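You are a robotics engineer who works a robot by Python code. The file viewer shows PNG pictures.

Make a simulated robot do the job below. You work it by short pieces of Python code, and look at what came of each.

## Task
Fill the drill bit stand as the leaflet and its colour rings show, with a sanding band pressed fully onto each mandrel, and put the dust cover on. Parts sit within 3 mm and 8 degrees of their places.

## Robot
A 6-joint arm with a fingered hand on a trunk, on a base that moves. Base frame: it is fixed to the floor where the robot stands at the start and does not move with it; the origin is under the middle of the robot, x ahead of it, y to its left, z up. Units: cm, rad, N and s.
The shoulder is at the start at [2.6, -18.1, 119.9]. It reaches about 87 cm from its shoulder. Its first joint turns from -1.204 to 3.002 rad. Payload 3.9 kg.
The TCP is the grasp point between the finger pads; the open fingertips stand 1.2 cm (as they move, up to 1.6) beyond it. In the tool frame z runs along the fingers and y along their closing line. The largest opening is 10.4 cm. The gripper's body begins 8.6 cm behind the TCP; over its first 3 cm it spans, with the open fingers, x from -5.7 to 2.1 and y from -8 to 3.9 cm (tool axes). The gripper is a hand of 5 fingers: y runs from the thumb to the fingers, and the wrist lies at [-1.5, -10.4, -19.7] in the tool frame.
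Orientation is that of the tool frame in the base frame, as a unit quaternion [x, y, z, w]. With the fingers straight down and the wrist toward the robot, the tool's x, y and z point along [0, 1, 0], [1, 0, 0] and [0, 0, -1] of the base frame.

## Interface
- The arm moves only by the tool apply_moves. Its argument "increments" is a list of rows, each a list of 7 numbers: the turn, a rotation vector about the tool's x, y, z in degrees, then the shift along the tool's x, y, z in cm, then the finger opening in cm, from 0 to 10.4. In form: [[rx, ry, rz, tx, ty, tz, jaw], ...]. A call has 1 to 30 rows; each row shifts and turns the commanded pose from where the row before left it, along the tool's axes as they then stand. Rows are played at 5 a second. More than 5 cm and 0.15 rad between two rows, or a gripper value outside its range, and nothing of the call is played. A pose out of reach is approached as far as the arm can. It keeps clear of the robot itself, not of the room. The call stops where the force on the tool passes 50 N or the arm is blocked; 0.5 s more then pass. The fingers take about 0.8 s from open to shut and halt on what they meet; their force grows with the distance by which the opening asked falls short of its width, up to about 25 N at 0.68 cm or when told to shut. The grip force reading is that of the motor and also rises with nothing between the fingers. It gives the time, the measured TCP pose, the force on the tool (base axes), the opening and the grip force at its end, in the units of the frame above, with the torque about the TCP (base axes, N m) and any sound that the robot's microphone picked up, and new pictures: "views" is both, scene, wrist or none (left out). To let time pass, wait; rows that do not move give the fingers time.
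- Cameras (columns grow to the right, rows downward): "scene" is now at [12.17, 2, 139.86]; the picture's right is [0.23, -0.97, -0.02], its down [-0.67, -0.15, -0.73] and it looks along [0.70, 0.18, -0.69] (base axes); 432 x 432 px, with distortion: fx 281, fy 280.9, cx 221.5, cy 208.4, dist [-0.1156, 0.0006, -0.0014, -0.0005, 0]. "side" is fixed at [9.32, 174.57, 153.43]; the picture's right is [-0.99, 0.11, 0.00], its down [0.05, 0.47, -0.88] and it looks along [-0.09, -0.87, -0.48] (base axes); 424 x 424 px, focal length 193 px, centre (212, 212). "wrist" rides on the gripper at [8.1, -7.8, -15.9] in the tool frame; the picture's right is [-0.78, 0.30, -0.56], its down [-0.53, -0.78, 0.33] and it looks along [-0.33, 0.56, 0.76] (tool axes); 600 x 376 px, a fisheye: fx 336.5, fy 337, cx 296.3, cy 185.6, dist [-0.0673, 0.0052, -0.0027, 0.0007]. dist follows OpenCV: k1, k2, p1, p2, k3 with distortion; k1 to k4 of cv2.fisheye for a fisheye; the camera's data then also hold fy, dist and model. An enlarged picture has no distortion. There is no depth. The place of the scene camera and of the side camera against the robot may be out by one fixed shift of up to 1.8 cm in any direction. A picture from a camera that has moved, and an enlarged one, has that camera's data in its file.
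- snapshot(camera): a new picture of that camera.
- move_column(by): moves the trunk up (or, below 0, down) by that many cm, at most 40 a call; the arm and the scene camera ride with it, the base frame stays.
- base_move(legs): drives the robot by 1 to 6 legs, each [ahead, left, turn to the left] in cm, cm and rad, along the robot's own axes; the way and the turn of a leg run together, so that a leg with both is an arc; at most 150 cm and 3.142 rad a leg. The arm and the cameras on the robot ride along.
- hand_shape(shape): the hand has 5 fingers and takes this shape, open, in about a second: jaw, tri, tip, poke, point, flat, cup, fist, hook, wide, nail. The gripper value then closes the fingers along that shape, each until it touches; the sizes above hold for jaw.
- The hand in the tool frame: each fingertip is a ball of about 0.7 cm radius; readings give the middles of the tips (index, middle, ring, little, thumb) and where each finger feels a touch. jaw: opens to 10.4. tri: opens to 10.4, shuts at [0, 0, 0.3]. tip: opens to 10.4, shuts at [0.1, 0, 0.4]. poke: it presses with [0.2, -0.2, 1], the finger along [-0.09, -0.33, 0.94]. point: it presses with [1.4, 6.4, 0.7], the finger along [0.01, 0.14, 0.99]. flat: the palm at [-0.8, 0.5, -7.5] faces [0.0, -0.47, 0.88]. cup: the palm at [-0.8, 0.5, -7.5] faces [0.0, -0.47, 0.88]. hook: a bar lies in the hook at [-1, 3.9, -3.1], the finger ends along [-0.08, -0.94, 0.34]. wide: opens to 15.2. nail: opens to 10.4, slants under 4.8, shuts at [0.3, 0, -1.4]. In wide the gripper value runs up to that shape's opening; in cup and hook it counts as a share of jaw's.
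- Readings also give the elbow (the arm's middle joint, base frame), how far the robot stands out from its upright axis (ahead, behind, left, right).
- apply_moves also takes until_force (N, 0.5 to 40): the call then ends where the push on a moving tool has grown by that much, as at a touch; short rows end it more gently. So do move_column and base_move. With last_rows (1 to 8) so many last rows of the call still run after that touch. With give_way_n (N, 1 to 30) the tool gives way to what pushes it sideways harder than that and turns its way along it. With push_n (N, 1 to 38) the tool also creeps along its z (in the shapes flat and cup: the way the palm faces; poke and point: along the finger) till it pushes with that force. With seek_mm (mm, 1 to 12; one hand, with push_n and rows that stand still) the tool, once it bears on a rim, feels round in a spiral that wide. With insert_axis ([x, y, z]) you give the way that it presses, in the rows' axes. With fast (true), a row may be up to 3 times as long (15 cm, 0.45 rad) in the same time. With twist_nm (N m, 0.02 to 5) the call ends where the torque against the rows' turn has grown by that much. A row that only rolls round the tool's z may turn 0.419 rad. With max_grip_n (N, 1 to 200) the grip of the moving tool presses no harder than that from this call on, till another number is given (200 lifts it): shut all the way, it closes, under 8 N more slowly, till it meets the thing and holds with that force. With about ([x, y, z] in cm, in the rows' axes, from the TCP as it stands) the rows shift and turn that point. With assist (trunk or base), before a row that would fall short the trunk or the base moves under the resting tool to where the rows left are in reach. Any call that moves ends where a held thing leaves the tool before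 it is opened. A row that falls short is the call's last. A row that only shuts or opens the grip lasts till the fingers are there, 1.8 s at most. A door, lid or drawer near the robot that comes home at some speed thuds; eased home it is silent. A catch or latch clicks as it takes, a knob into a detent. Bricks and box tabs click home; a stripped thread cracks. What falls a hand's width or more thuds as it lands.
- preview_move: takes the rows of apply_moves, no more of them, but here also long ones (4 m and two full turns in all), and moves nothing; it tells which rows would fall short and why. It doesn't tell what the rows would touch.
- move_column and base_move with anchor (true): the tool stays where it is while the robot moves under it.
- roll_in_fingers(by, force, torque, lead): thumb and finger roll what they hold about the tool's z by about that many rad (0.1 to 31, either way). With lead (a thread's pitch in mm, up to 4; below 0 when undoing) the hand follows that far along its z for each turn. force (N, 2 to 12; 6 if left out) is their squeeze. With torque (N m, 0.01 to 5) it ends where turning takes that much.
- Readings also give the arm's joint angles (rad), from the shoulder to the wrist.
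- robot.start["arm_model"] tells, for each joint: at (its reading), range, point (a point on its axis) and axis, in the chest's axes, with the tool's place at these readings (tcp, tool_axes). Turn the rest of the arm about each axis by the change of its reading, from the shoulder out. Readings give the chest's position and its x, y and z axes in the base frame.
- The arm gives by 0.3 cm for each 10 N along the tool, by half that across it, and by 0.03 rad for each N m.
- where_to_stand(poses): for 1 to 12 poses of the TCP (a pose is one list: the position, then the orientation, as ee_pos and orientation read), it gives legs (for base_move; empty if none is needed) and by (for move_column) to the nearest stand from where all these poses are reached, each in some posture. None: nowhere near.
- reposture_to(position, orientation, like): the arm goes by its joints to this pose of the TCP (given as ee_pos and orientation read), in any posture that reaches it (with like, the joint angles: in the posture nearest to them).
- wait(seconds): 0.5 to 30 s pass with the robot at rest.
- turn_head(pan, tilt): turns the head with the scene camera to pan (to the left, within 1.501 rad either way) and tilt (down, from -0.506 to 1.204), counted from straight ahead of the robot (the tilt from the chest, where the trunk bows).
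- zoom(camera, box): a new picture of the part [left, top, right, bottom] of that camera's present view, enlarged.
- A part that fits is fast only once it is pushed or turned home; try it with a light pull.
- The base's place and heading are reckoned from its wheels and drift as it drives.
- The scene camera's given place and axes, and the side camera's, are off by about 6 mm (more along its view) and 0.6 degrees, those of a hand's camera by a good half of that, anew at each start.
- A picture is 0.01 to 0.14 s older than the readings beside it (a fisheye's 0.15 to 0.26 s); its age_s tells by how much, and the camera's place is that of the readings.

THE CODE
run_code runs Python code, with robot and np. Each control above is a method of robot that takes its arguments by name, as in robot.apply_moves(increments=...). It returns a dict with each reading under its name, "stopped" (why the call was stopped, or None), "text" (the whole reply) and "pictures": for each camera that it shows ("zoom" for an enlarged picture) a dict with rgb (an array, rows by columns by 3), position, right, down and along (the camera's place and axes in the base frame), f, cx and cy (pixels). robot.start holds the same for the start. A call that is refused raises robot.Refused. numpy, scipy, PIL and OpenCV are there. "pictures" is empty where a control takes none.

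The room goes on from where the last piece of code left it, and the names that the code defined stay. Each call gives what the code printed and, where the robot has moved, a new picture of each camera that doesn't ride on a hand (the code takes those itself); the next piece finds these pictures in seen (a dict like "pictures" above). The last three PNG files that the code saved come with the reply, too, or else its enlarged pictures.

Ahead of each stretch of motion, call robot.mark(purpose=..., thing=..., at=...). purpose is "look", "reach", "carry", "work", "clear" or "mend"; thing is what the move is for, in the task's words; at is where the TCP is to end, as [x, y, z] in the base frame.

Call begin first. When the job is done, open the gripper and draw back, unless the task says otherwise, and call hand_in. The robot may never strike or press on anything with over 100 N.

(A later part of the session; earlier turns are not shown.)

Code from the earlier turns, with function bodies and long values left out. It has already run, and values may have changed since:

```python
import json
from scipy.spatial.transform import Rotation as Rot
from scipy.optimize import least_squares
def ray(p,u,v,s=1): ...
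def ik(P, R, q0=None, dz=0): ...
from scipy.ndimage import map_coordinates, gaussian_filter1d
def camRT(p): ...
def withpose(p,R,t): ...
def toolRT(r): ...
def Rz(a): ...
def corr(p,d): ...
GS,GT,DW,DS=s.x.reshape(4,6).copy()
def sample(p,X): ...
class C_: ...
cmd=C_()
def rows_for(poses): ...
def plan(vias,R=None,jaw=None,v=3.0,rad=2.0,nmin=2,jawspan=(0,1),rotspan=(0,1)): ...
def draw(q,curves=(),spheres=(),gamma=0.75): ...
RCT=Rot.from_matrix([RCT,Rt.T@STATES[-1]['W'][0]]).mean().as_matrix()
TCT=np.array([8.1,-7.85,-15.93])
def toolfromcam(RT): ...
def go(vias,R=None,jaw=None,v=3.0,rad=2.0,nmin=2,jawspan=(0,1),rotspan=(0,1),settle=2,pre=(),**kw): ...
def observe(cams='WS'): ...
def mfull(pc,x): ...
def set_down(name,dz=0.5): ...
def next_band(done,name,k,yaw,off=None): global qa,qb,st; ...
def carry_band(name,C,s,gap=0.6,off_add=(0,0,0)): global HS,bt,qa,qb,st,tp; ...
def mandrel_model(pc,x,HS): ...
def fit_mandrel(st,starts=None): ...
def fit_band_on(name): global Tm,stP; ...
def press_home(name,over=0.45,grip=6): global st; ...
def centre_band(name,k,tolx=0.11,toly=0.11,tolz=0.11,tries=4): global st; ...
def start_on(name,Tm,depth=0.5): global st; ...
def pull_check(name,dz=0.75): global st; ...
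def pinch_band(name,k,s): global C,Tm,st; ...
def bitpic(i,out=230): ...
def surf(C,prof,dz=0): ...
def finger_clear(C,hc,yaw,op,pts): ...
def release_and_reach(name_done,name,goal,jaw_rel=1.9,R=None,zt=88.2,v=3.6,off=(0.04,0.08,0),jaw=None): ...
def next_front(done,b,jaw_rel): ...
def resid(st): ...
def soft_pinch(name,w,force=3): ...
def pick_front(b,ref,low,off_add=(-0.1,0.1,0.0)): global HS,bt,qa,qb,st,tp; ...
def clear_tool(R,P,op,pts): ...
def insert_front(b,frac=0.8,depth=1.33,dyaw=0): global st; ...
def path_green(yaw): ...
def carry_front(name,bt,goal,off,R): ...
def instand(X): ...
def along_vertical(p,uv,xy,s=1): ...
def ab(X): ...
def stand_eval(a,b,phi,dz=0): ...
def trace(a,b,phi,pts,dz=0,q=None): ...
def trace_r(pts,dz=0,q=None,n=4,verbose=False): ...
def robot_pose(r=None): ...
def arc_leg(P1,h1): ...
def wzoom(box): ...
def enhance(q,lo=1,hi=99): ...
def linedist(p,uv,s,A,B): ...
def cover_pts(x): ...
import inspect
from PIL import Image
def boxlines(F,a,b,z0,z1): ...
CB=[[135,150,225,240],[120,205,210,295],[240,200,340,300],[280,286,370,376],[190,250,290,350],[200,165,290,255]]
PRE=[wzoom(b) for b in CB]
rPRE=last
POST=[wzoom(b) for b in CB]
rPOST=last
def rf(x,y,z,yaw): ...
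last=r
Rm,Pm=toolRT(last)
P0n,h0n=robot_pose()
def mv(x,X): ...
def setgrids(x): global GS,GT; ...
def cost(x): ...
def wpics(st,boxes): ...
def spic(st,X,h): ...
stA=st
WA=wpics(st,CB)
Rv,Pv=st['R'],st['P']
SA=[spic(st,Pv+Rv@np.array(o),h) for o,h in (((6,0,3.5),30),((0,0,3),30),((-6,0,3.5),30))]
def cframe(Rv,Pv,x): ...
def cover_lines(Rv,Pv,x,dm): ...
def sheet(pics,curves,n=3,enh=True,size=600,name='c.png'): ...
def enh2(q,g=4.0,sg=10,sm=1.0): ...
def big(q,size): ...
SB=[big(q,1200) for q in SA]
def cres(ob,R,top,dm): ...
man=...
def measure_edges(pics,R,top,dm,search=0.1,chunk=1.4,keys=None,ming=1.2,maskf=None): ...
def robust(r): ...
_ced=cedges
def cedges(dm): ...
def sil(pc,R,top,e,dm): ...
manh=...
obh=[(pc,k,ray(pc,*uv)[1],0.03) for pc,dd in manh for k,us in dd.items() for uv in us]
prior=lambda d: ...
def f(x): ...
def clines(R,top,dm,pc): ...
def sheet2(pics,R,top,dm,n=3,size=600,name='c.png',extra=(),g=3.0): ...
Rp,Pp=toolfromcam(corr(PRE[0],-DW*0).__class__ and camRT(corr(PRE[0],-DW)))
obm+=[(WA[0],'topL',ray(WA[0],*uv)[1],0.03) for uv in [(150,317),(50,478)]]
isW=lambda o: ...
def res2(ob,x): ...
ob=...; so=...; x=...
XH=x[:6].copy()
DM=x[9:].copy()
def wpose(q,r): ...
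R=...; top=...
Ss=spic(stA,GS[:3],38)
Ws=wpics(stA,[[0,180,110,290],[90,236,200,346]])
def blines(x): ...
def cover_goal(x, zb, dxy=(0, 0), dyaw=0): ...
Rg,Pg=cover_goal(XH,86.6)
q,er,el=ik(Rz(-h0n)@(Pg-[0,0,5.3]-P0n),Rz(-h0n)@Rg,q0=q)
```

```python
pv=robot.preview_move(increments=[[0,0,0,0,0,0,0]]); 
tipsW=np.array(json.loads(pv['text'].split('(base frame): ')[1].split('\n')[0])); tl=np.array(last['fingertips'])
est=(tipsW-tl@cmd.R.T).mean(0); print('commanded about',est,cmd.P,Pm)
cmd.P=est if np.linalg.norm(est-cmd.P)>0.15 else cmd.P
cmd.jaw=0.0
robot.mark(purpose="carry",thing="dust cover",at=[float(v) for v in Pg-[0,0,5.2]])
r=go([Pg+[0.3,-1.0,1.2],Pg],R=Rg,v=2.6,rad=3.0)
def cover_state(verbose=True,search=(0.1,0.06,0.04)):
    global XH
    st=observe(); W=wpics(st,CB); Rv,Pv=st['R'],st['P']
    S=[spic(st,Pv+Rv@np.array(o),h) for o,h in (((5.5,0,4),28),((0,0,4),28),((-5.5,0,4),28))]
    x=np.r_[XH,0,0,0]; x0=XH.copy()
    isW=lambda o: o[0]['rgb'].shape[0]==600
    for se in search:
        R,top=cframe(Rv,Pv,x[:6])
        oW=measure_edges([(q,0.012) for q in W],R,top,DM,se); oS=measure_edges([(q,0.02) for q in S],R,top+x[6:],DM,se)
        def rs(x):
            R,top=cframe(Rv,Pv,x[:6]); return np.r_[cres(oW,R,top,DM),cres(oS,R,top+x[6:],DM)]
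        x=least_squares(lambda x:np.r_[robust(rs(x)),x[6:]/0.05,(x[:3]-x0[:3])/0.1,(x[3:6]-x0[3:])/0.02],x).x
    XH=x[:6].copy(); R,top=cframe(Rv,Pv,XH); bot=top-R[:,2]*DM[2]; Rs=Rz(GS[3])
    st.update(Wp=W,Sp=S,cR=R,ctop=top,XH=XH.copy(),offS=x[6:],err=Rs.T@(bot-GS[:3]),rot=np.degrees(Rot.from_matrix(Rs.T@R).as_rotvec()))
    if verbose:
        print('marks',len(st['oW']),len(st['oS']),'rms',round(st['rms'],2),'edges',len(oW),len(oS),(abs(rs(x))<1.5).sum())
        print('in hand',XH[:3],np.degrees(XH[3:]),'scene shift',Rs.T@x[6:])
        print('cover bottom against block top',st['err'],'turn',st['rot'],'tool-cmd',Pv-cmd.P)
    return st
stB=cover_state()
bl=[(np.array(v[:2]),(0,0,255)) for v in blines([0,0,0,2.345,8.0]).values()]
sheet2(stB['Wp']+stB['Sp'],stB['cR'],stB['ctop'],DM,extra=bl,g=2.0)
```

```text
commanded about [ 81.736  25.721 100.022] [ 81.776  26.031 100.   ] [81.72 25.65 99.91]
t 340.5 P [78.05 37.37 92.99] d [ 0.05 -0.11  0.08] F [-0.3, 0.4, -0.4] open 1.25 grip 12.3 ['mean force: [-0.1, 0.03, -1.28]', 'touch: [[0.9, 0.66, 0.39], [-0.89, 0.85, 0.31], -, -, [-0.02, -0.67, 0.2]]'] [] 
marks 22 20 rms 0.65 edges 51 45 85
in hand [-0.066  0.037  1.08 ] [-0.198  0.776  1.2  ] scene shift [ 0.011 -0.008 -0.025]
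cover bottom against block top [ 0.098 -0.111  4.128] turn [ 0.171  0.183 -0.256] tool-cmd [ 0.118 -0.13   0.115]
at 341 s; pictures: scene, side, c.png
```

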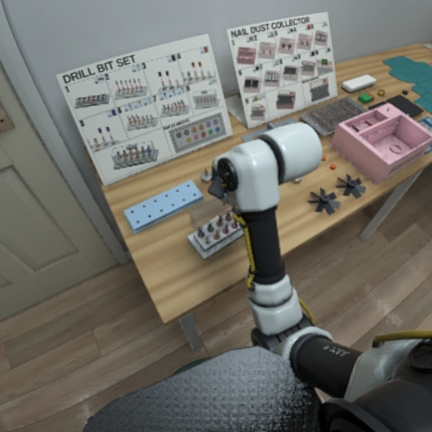

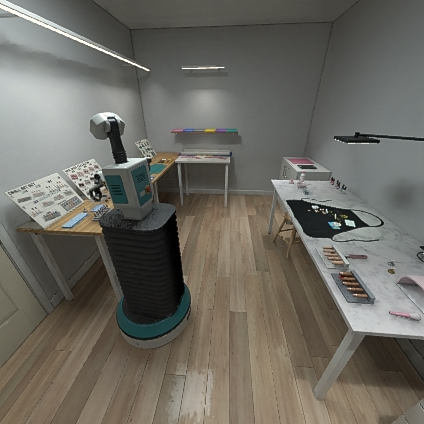

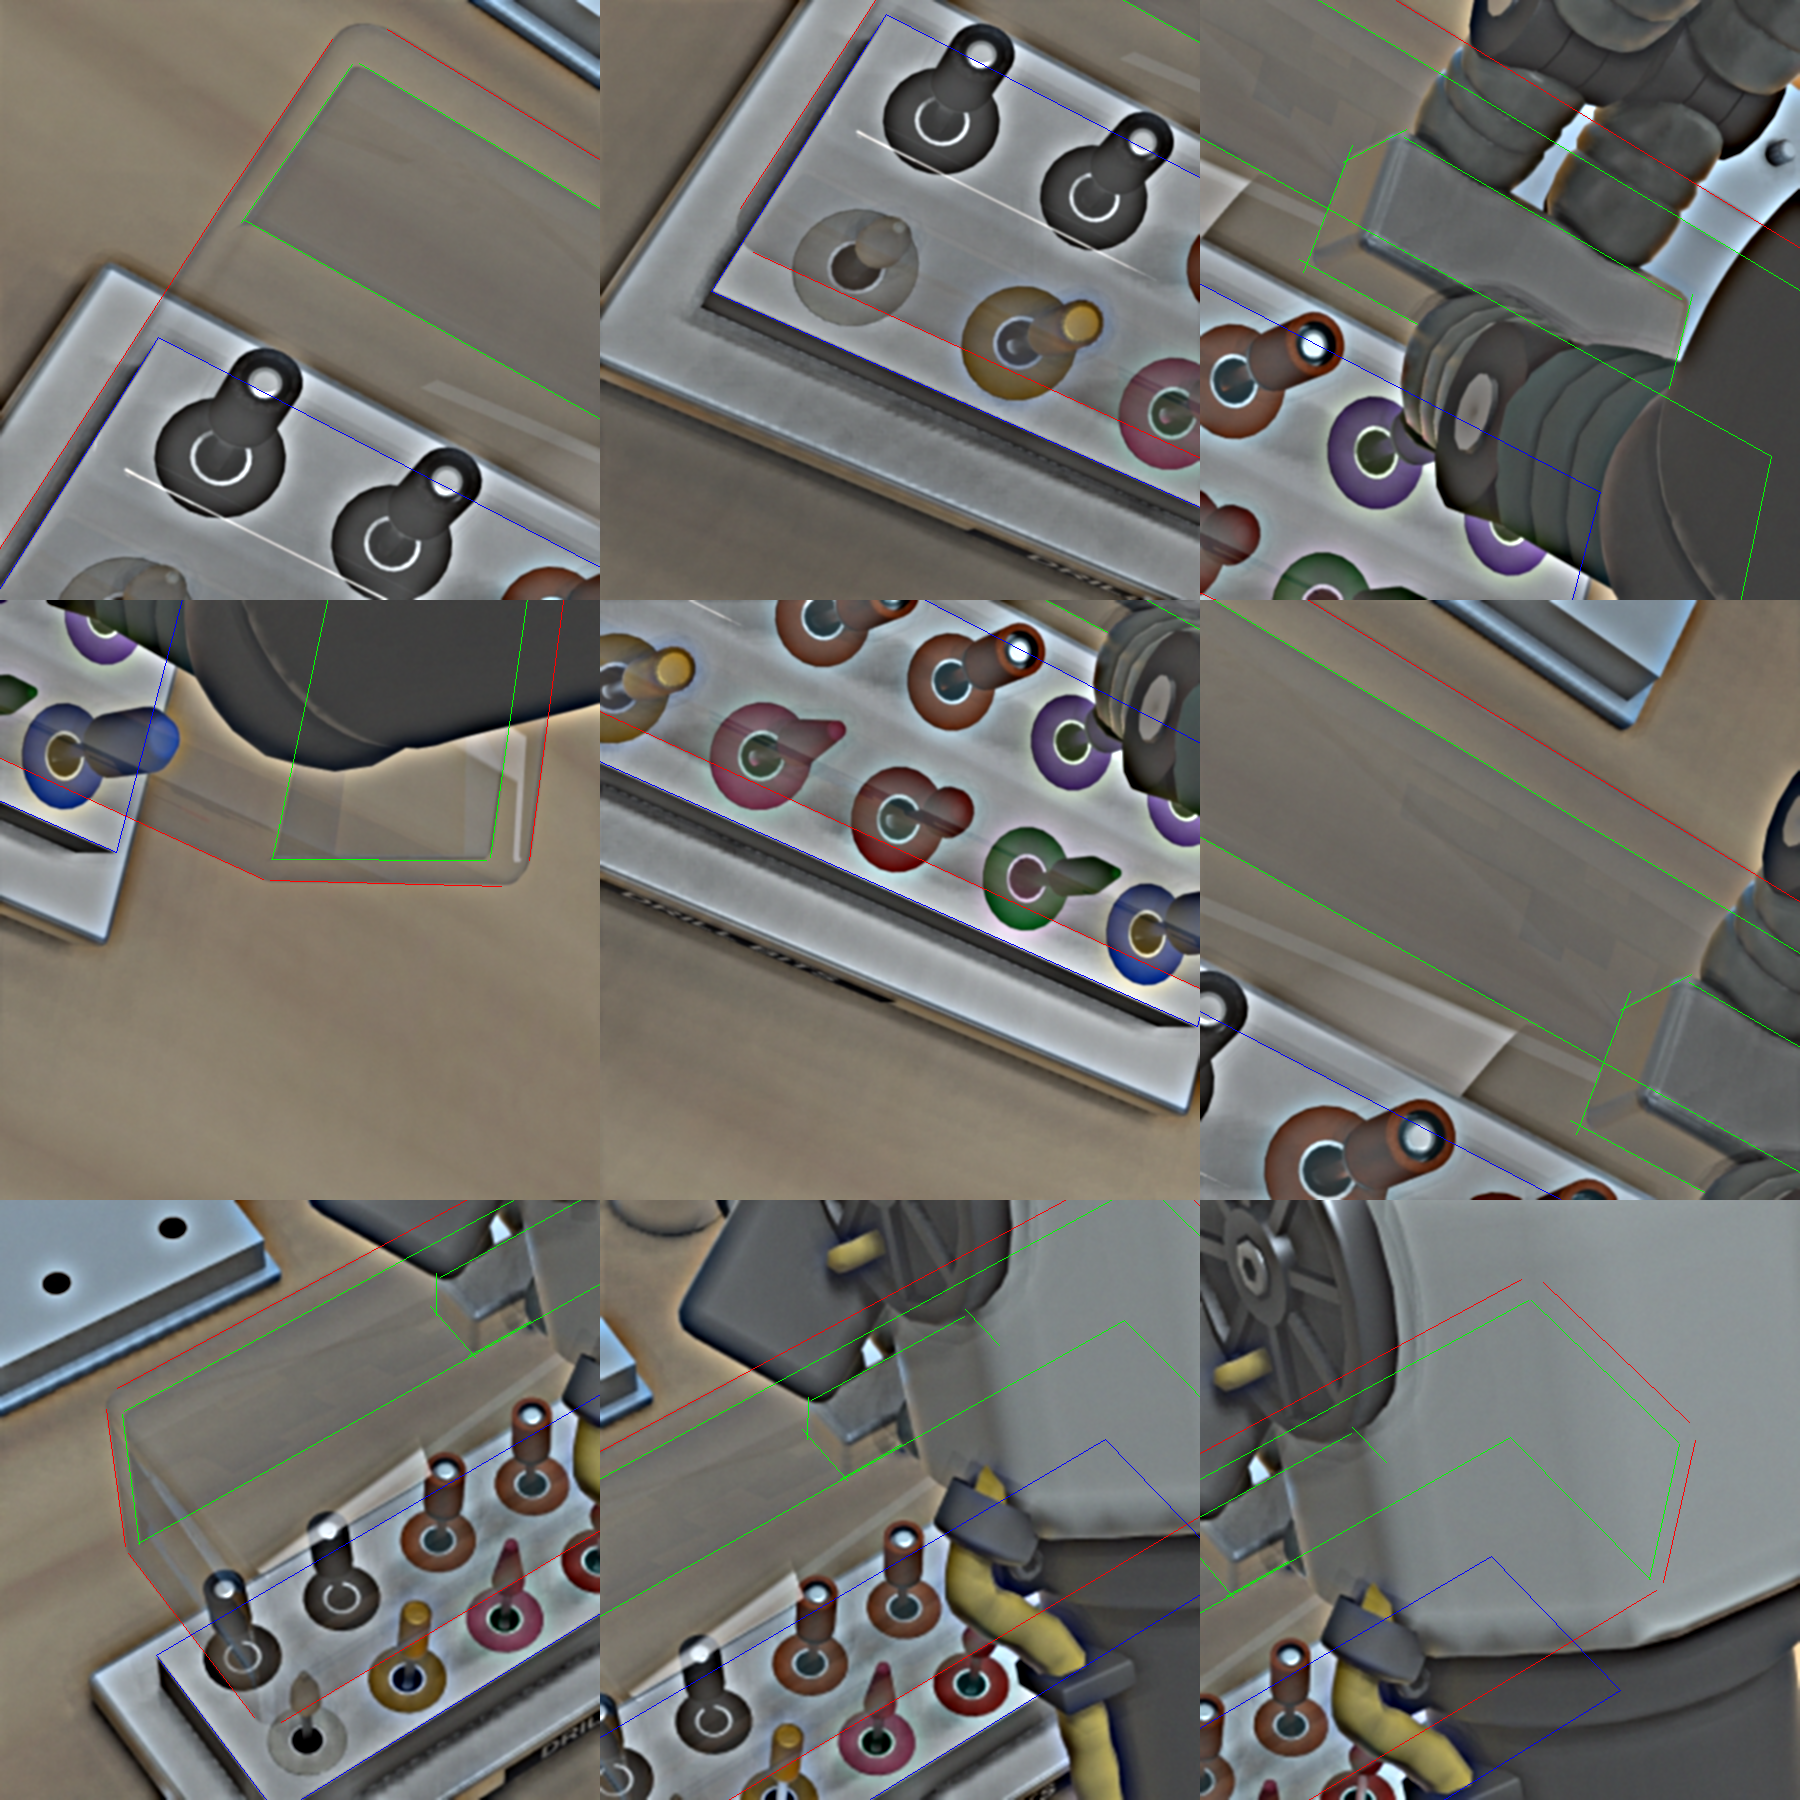

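```python
def cover_step(st,h,gain=0.8):
    Rs=Rz(GS[3]); dR=Rs@Rot.from_rotvec(-gain*np.radians(st['rot'])).as_matrix()@Rs.T
    bot=GS[:3]+Rs@st['err']; arm=st['P']-bot
    dP=dR@arm-arm+Rs@np.r_[-gain*st['err'][:2],h-st['err'][2]]
    return dR@cmd.R,cmd.P+dP
Rn,Pn=cover_step(stB,0.35)
r=go([np.r_[Pn[:2],cmd.P[2]-0.8],Pn],R=Rn,v=0.9,rad=0.6,rotspan=(0,0.4),until_force=2.5)
stC2=cover_state()
sheet2(stC2['Wp']+stC2['Sp'][:2],stC2['cR'],stC2['ctop'],DM,extra=bl,g=2.0)
```

```text
t 342.8 P [77.87 37.53 89.35] d [-0.05 -0.06  0.22] F [0.1, 0.4, -0.7] open 1.29 grip 12.3 ['mean force: [-0.16, -0.34, -0.74]', 'touch: [[0.74, 0.71, 0.45], [-0.95, 0.87, 0.36], -, -, [0.01, -0.55, 0.21]]'] [] 
marks 19 18 rms 0.64 edges 34 24 46
in hand [-0.077  0.12   1.189] [-0.897  0.715  0.406] scene shift [0.023 0.006 0.022]
cover bottom against block top [-0.018 -0.12   0.253] turn [-0.712 -0.142 -0.539] tool-cmd [-0.023 -0.134  0.126]
at 343 s; pictures: scene, side, c.png
```

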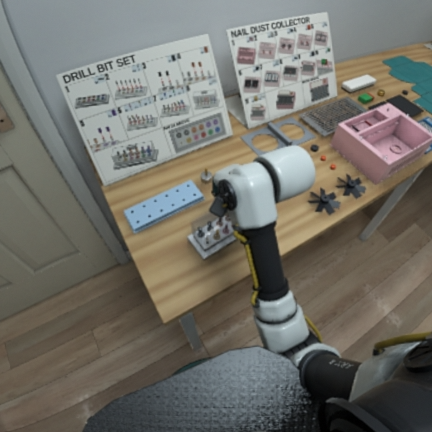

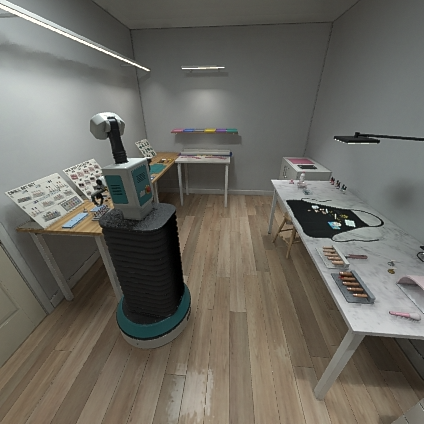

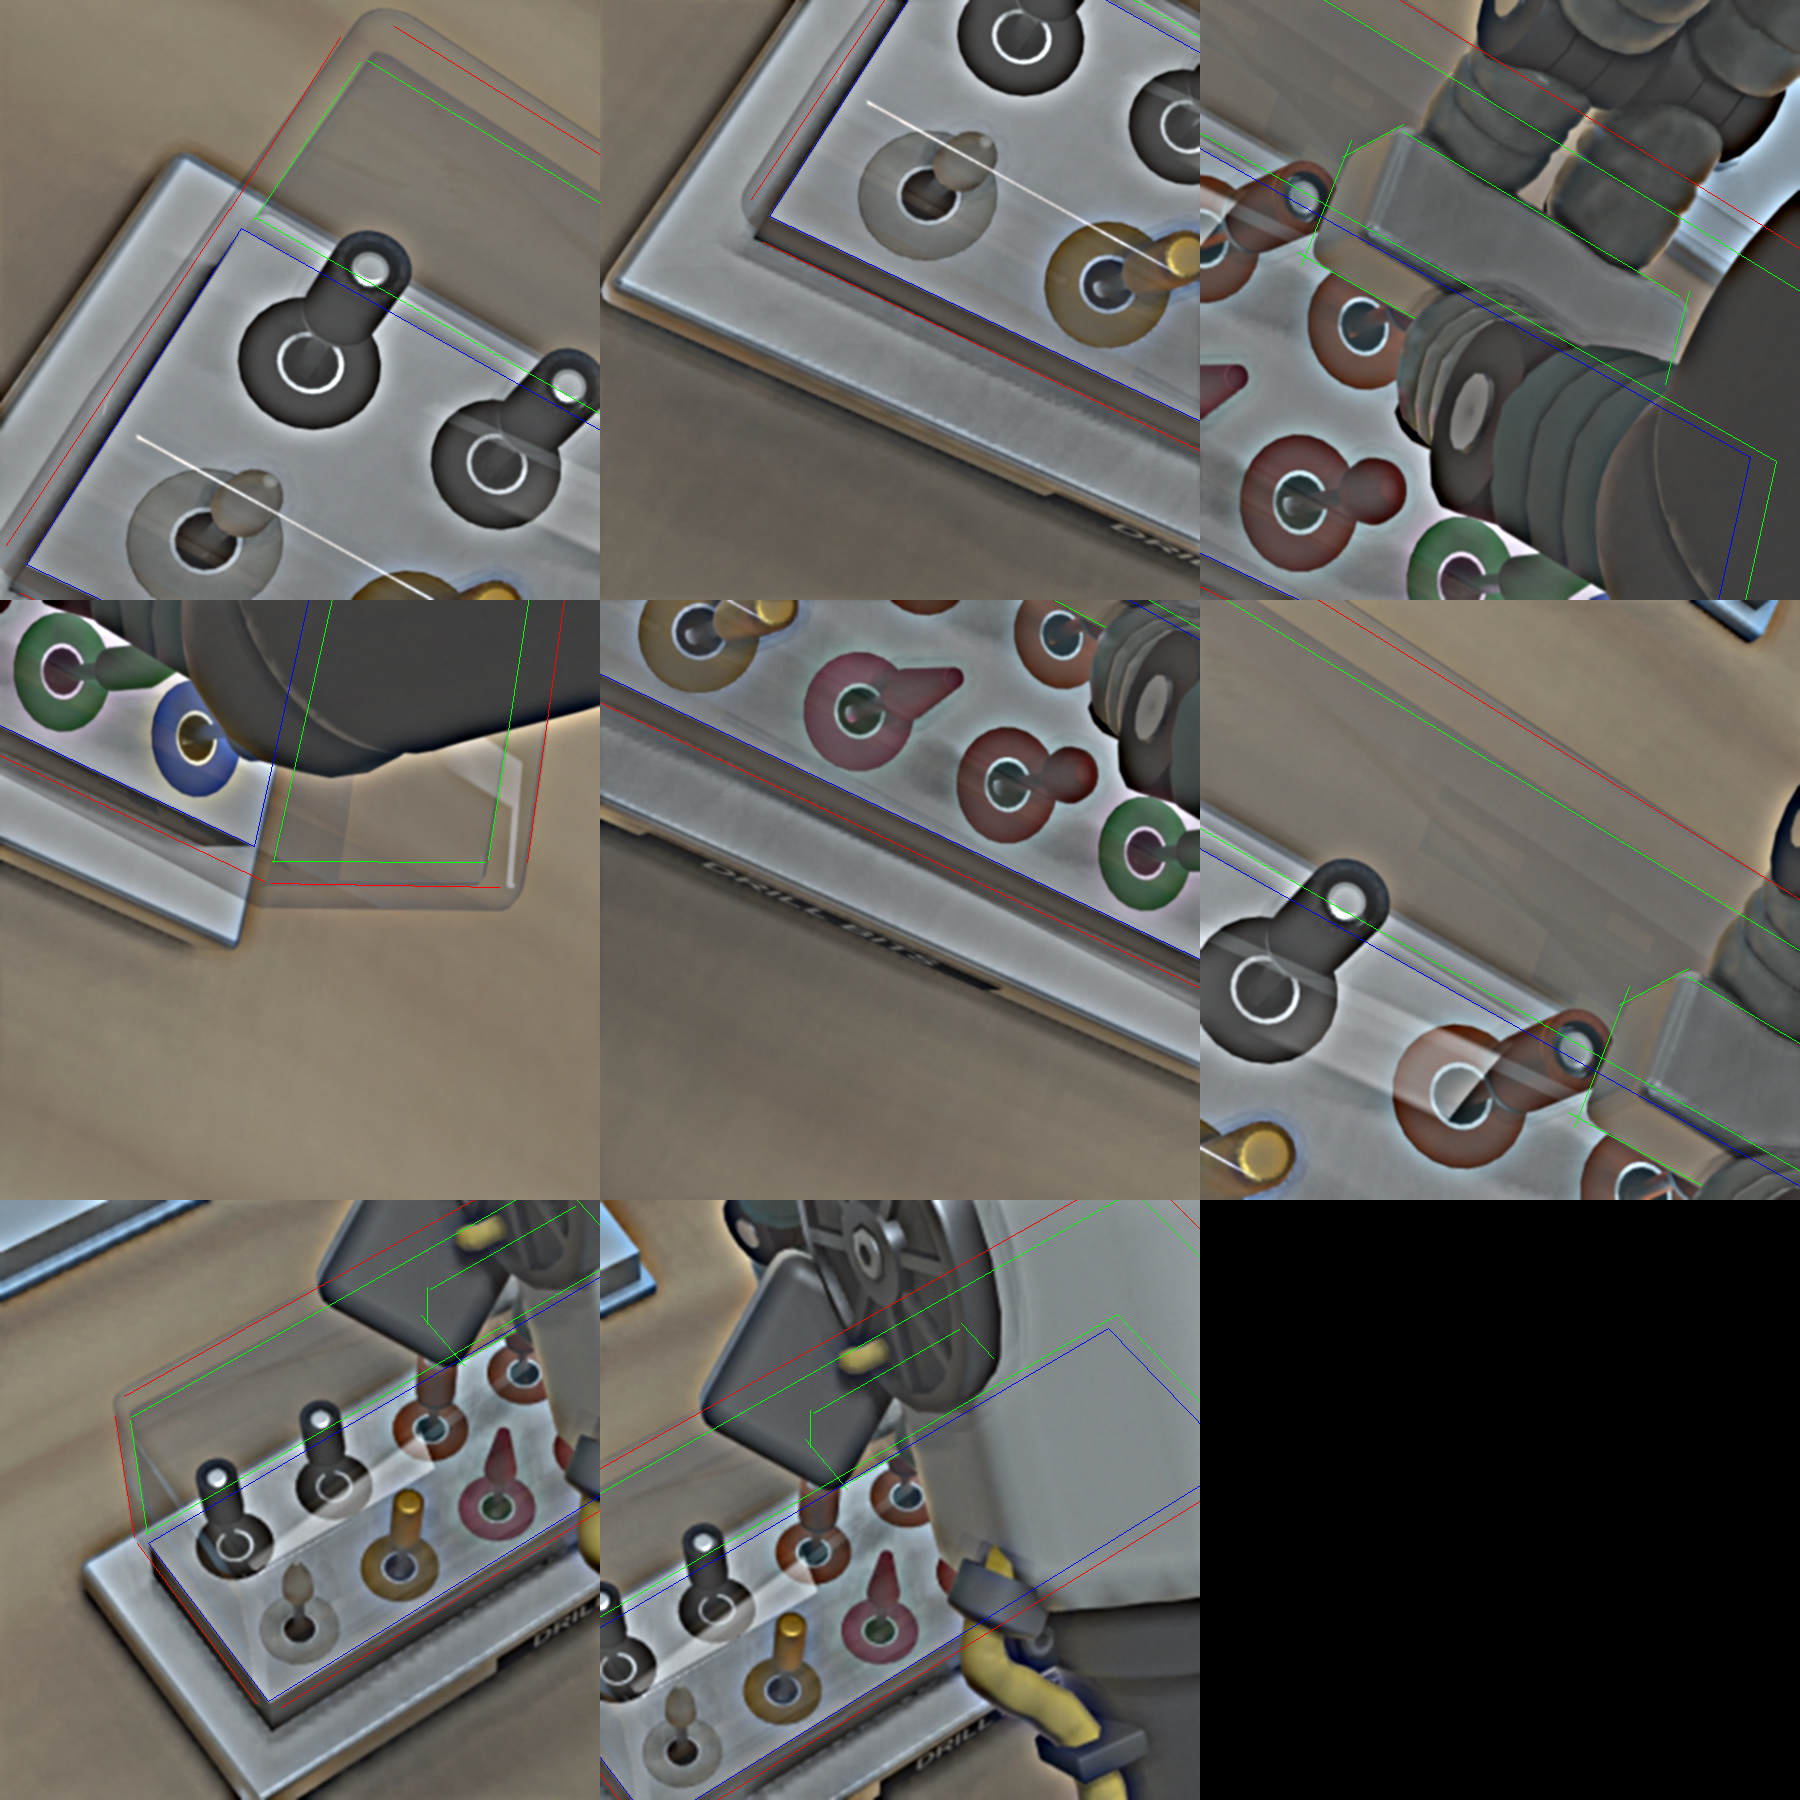

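```python
def refit_cover(st,starts,search=(0.1,0.06,0.04)):
    global XH
    W,S,Rv,Pv=st['Wp'],st['Sp'],st['R'],st['P']; best=None
    for x0 in starts:
        x=np.r_[x0,0,0,0]
        for se in search:
            R,top=cframe(Rv,Pv,x[:6])
            oW=measure_edges([(q,0.012) for q in W],R,top,DM,se); oS=measure_edges([(q,0.02) for q in S],R,top+x[6:],DM,se)
            def rs(x):
                R,top=cframe(Rv,Pv,x[:6]); return np.r_[cres(oW,R,top,DM),cres(oS,R,top+x[6:],DM)]
            x=least_squares(lambda x:np.r_[robust(rs(x)),x[6:]/0.04,(x[:3]-x0[:3])/0.1,(x[3:6]-x0[3:])/0.03],x).x
        n=(abs(rs(x))<1.5).sum(); print('  ',n,len(oW),len(oS),x[:3],np.degrees(x[3:6]))
        if best is None or n>best[0]: best=(n,x)
    x=best[1]; XH=x[:6].copy(); R,top=cframe(Rv,Pv,XH); bot=top-R[:,2]*DM[2]; Rs=Rz(GS[3])
    st.update(cR=R,ctop=top,XH=XH.copy(),offS=x[6:],err=Rs.T@(bot-GS[:3]),rot=np.degrees(Rot.from_matrix(Rs.T@R).as_rotvec()))
    print('in hand',XH[:3],np.degrees(XH[3:]),'scene shift',Rs.T@x[6:]); print('cover bottom against block top',st['err'],'turn',st['rot'])
b=stB['XH']
refit_cover(stC2,[b+np.r_[0,0,0,np.radians([dr,0,dy])] for dy in (-1.3,-2.0) for dr in (0,0.7)])
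sheet2(stC2['Wp']+stC2['Sp'][:2],stC2['cR'],stC2['ctop'],DM,extra=bl,g=2.0)
print(last['fingertips'])
```

```text
61 38 34 [-0.082 -0.043  0.956] [ 0.585  1.173 -0.485]
   58 32 36 [-0.131  0.032  1.077] [ 1.188  1.007 -0.001]
   72 47 38 [-0.016  0.003  1.018] [-0.388  1.45  -1.114]
   71 42 36 [-0.063 -0.02   0.983] [ 0.251  1.428 -0.855]
in hand [-0.016  0.003  1.018] [-0.388  1.45  -1.114] scene shift [ 0.006 -0.033  0.006]
cover bottom against block top [-0.204 -0.008  0.422] turn [-0.186  0.591 -2.054]
[[0.72, 1.15, 0.39], [-0.87, 1.24, 0.35], [-2.57, -0.33, -6.52], [-3.69, -0.49, -6.94], [-0.06, -1.12, 0.16]]
at 343 s; pictures: c.png
```

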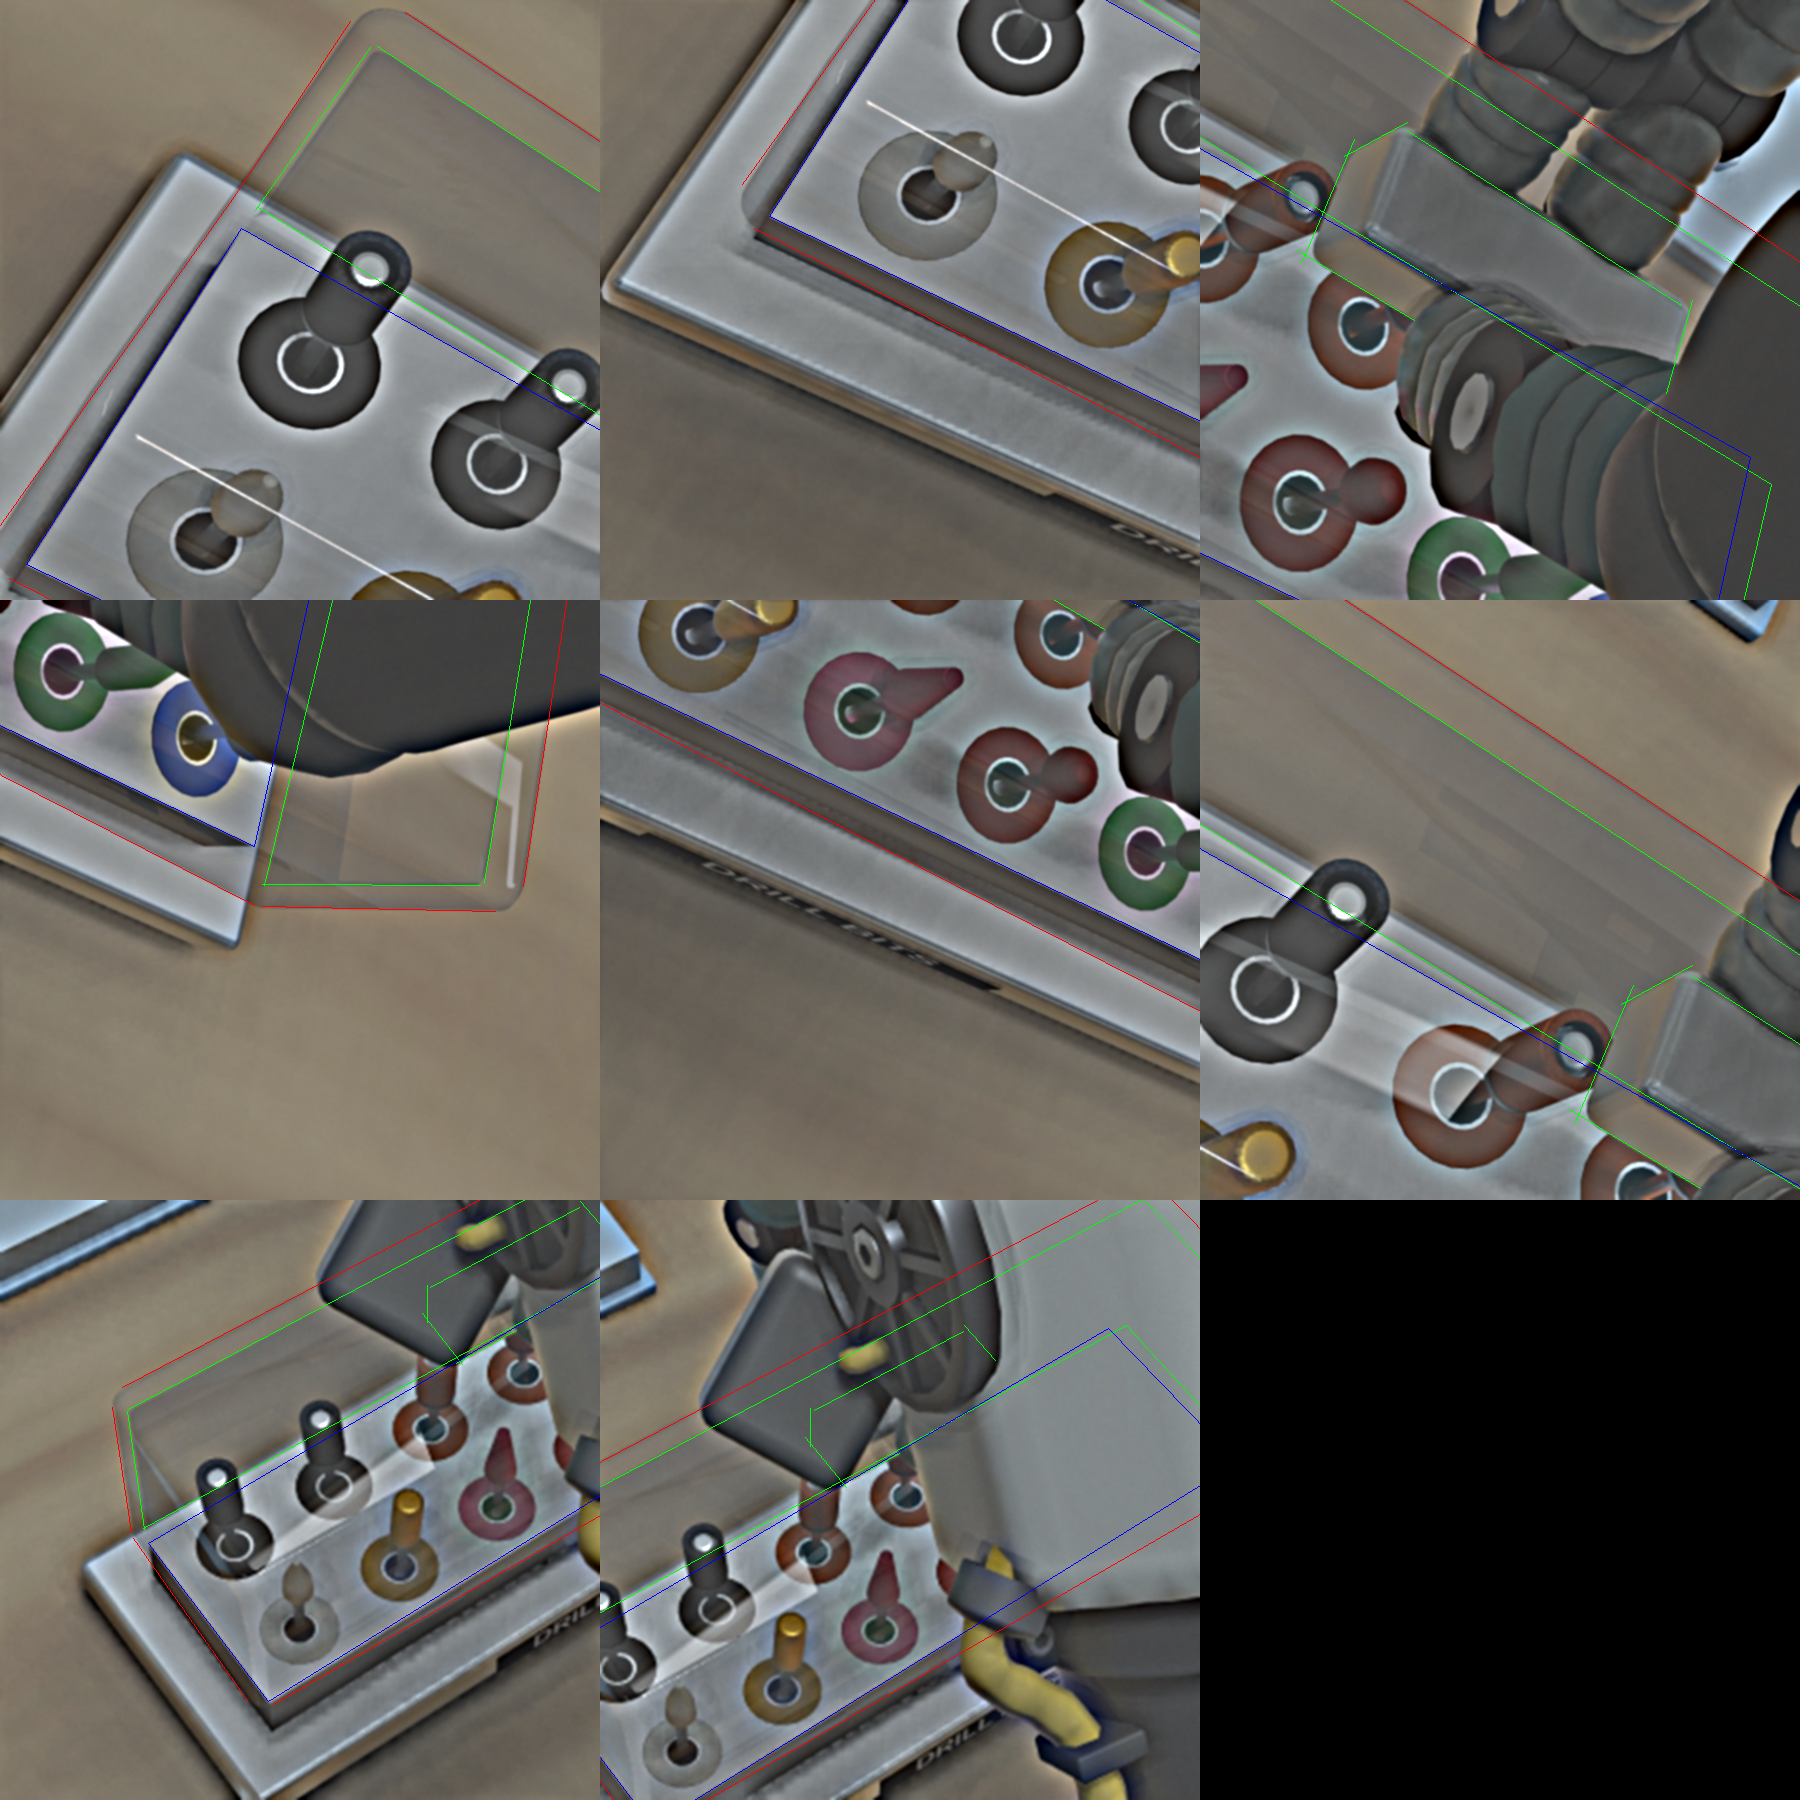

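```python
src=inspect.getsource(measure_edges).replace("if k=='topL': continue","if k==('botL' if pc['rgb'].shape[0]==600 else 'topL'): continue")
exec(src)
b=stC2['XH']
refit_cover(stC2,[b,b+np.r_[-0.06,0,0,0,0,0],b+np.r_[-0.06,0,0.05,0,0,0]],search=(0.07,0.05,0.04))
sheet2(stC2['Wp']+stC2['Sp'][:2],stC2['cR'],stC2['ctop'],DM,extra=bl,g=2.0)
```

```text
74 44 36 [-0.042  0.021  1.055] [-0.456  1.509 -1.183]
   75 46 36 [-0.044  0.025  1.058] [-0.431  1.572 -1.177]
   75 46 35 [-0.042  0.024  1.061] [-0.456  1.525 -1.192]
in hand [-0.044  0.025  1.058] [-0.431  1.572 -1.177] scene shift [ 0.005 -0.014  0.004]
cover bottom against block top [-0.193 -0.04   0.382] turn [-0.228  0.713 -2.117]
at 343 s; pictures: c.png
```

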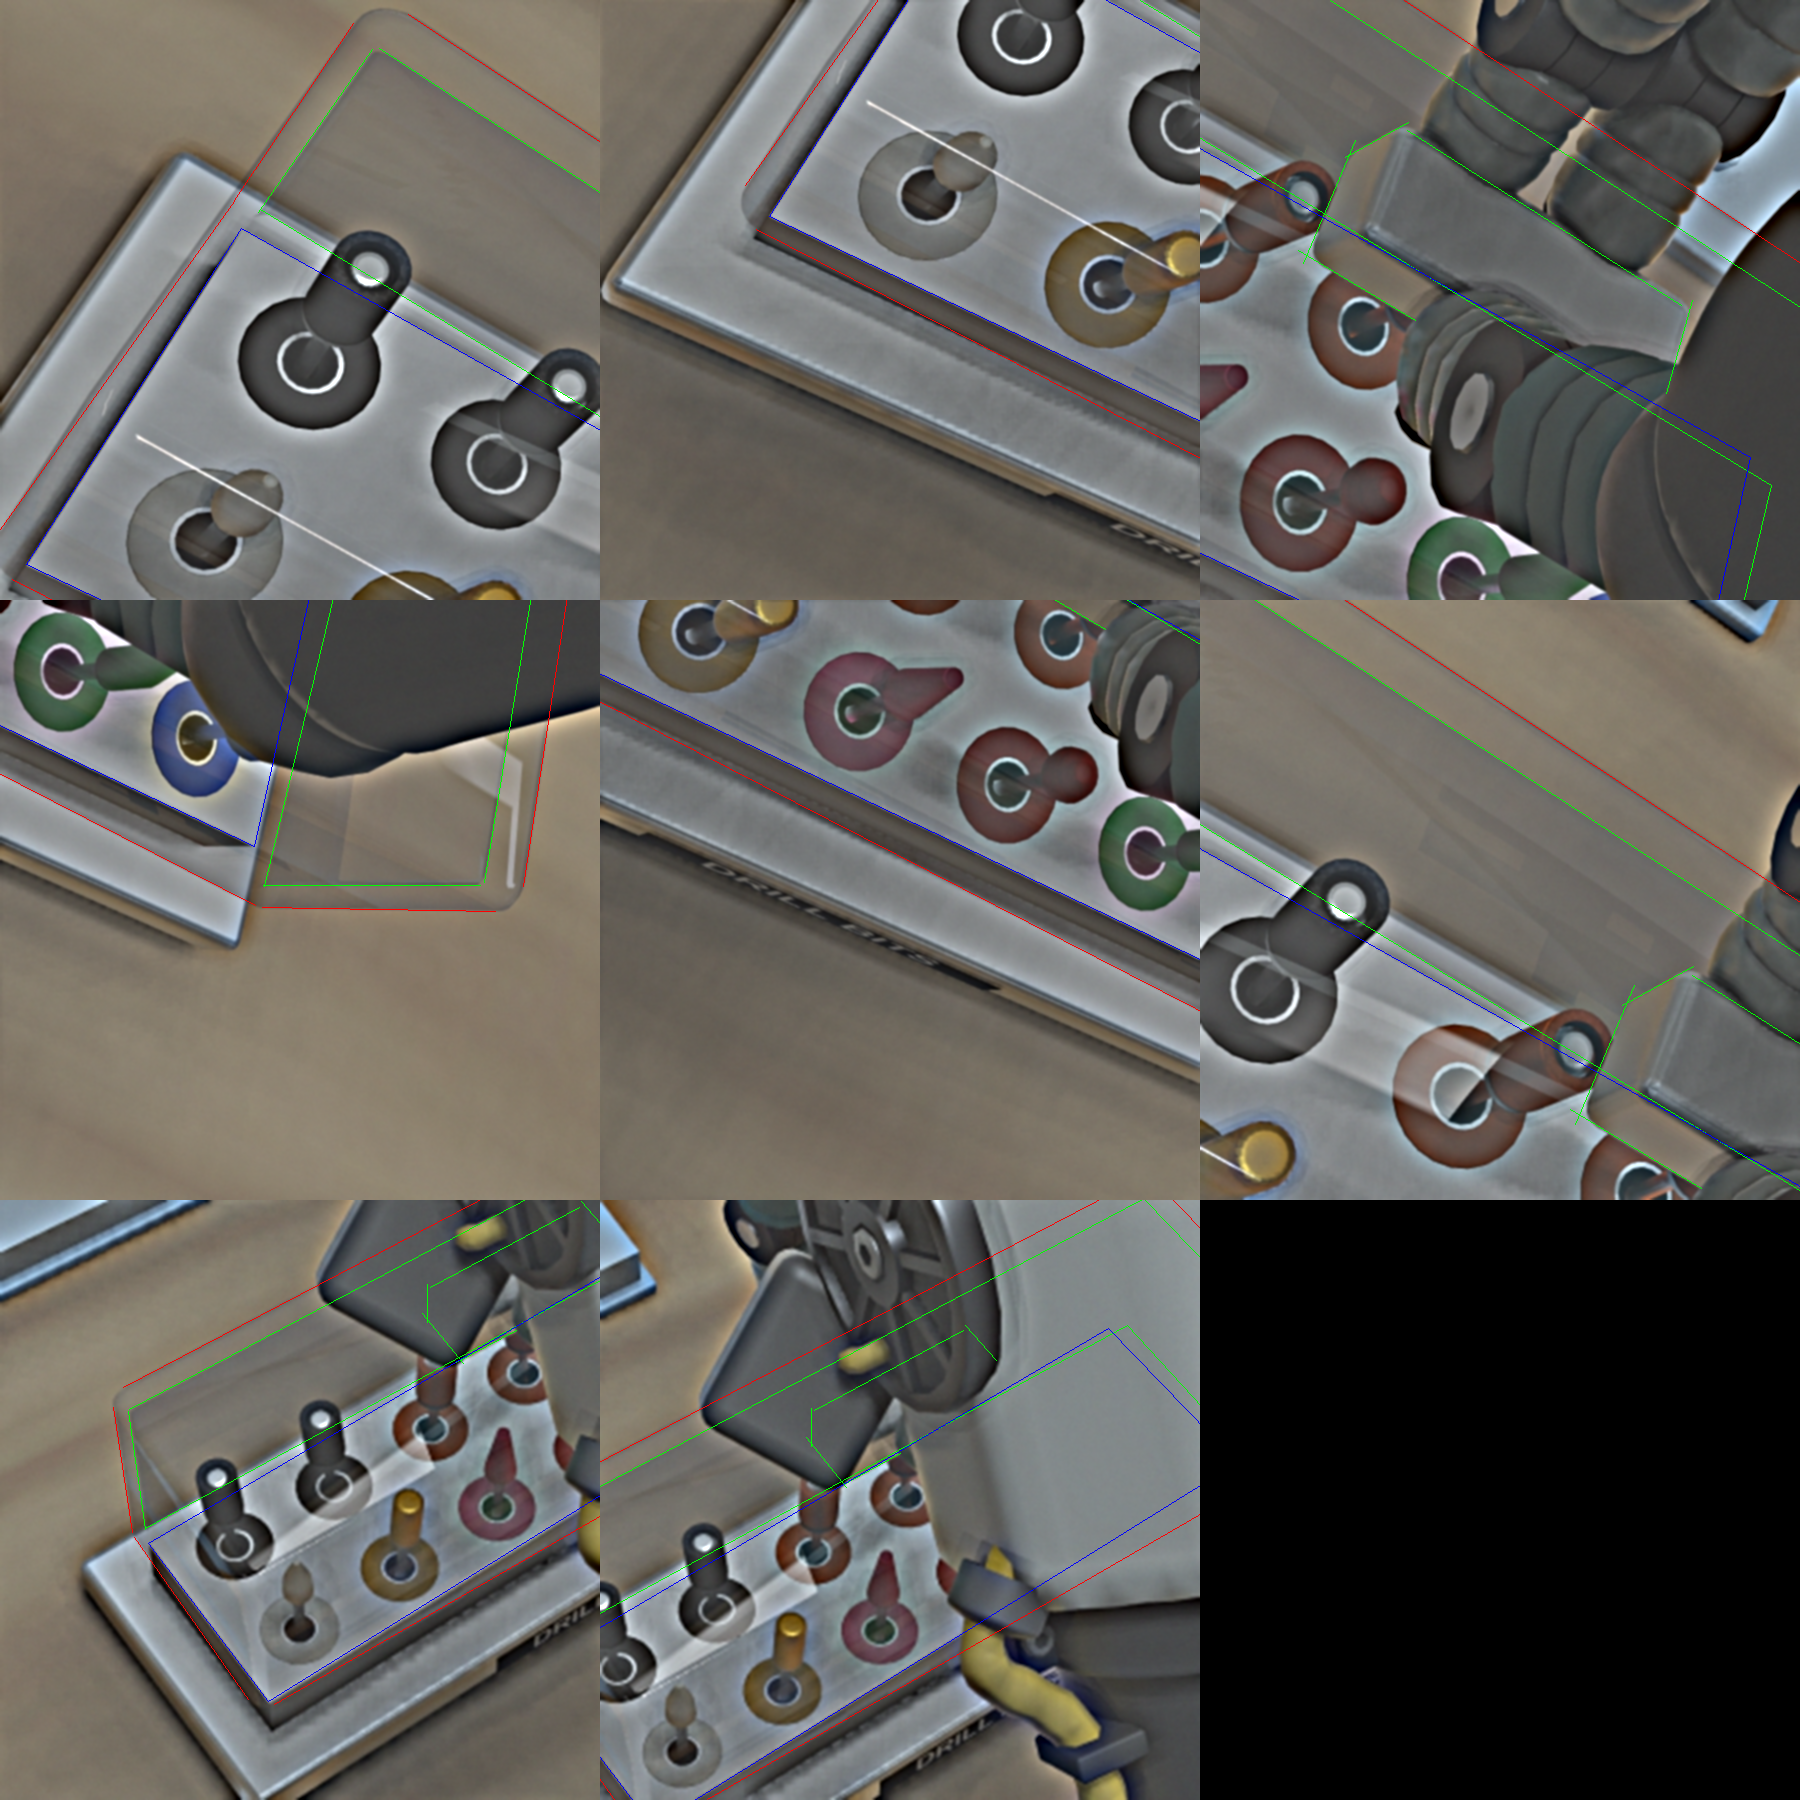

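```python
Rn,Pn=cover_step(stC2,0.22,gain=0.9)
r=go([Pn],R=Rn,v=0.5,nmin=3)
stD=cover_state()
sheet2(stD['Wp']+stD['Sp'][:2],stD['cR'],stD['ctop'],DM,extra=bl,g=2.0)
```

```text
t 344.1 P [78.02 37.52 89.09] d [-0.   -0.08  0.12] F [-0.2, -0.1, -0.8] open 1.29 grip 11.9 ['mean force: [0.39, -0.17, -0.92]', 'touch: [[0.85, 0.7, 0.45], [-0.85, 0.82, 0.32], -, -, [-0.04, -0.59, 0.11]]'] [] 
marks 18 19 rms 0.77 edges 46 46 82
in hand [-0.072  0.031  1.077] [-0.276  0.818 -0.022] scene shift [ 0.004  0.003 -0.   ]
cover bottom against block top [ 0.174 -0.012  0.214] turn [ 0.314 -0.722  0.938] tool-cmd [ 0.089 -0.16   0.138]
at 344 s; pictures: scene, side, c.png
```

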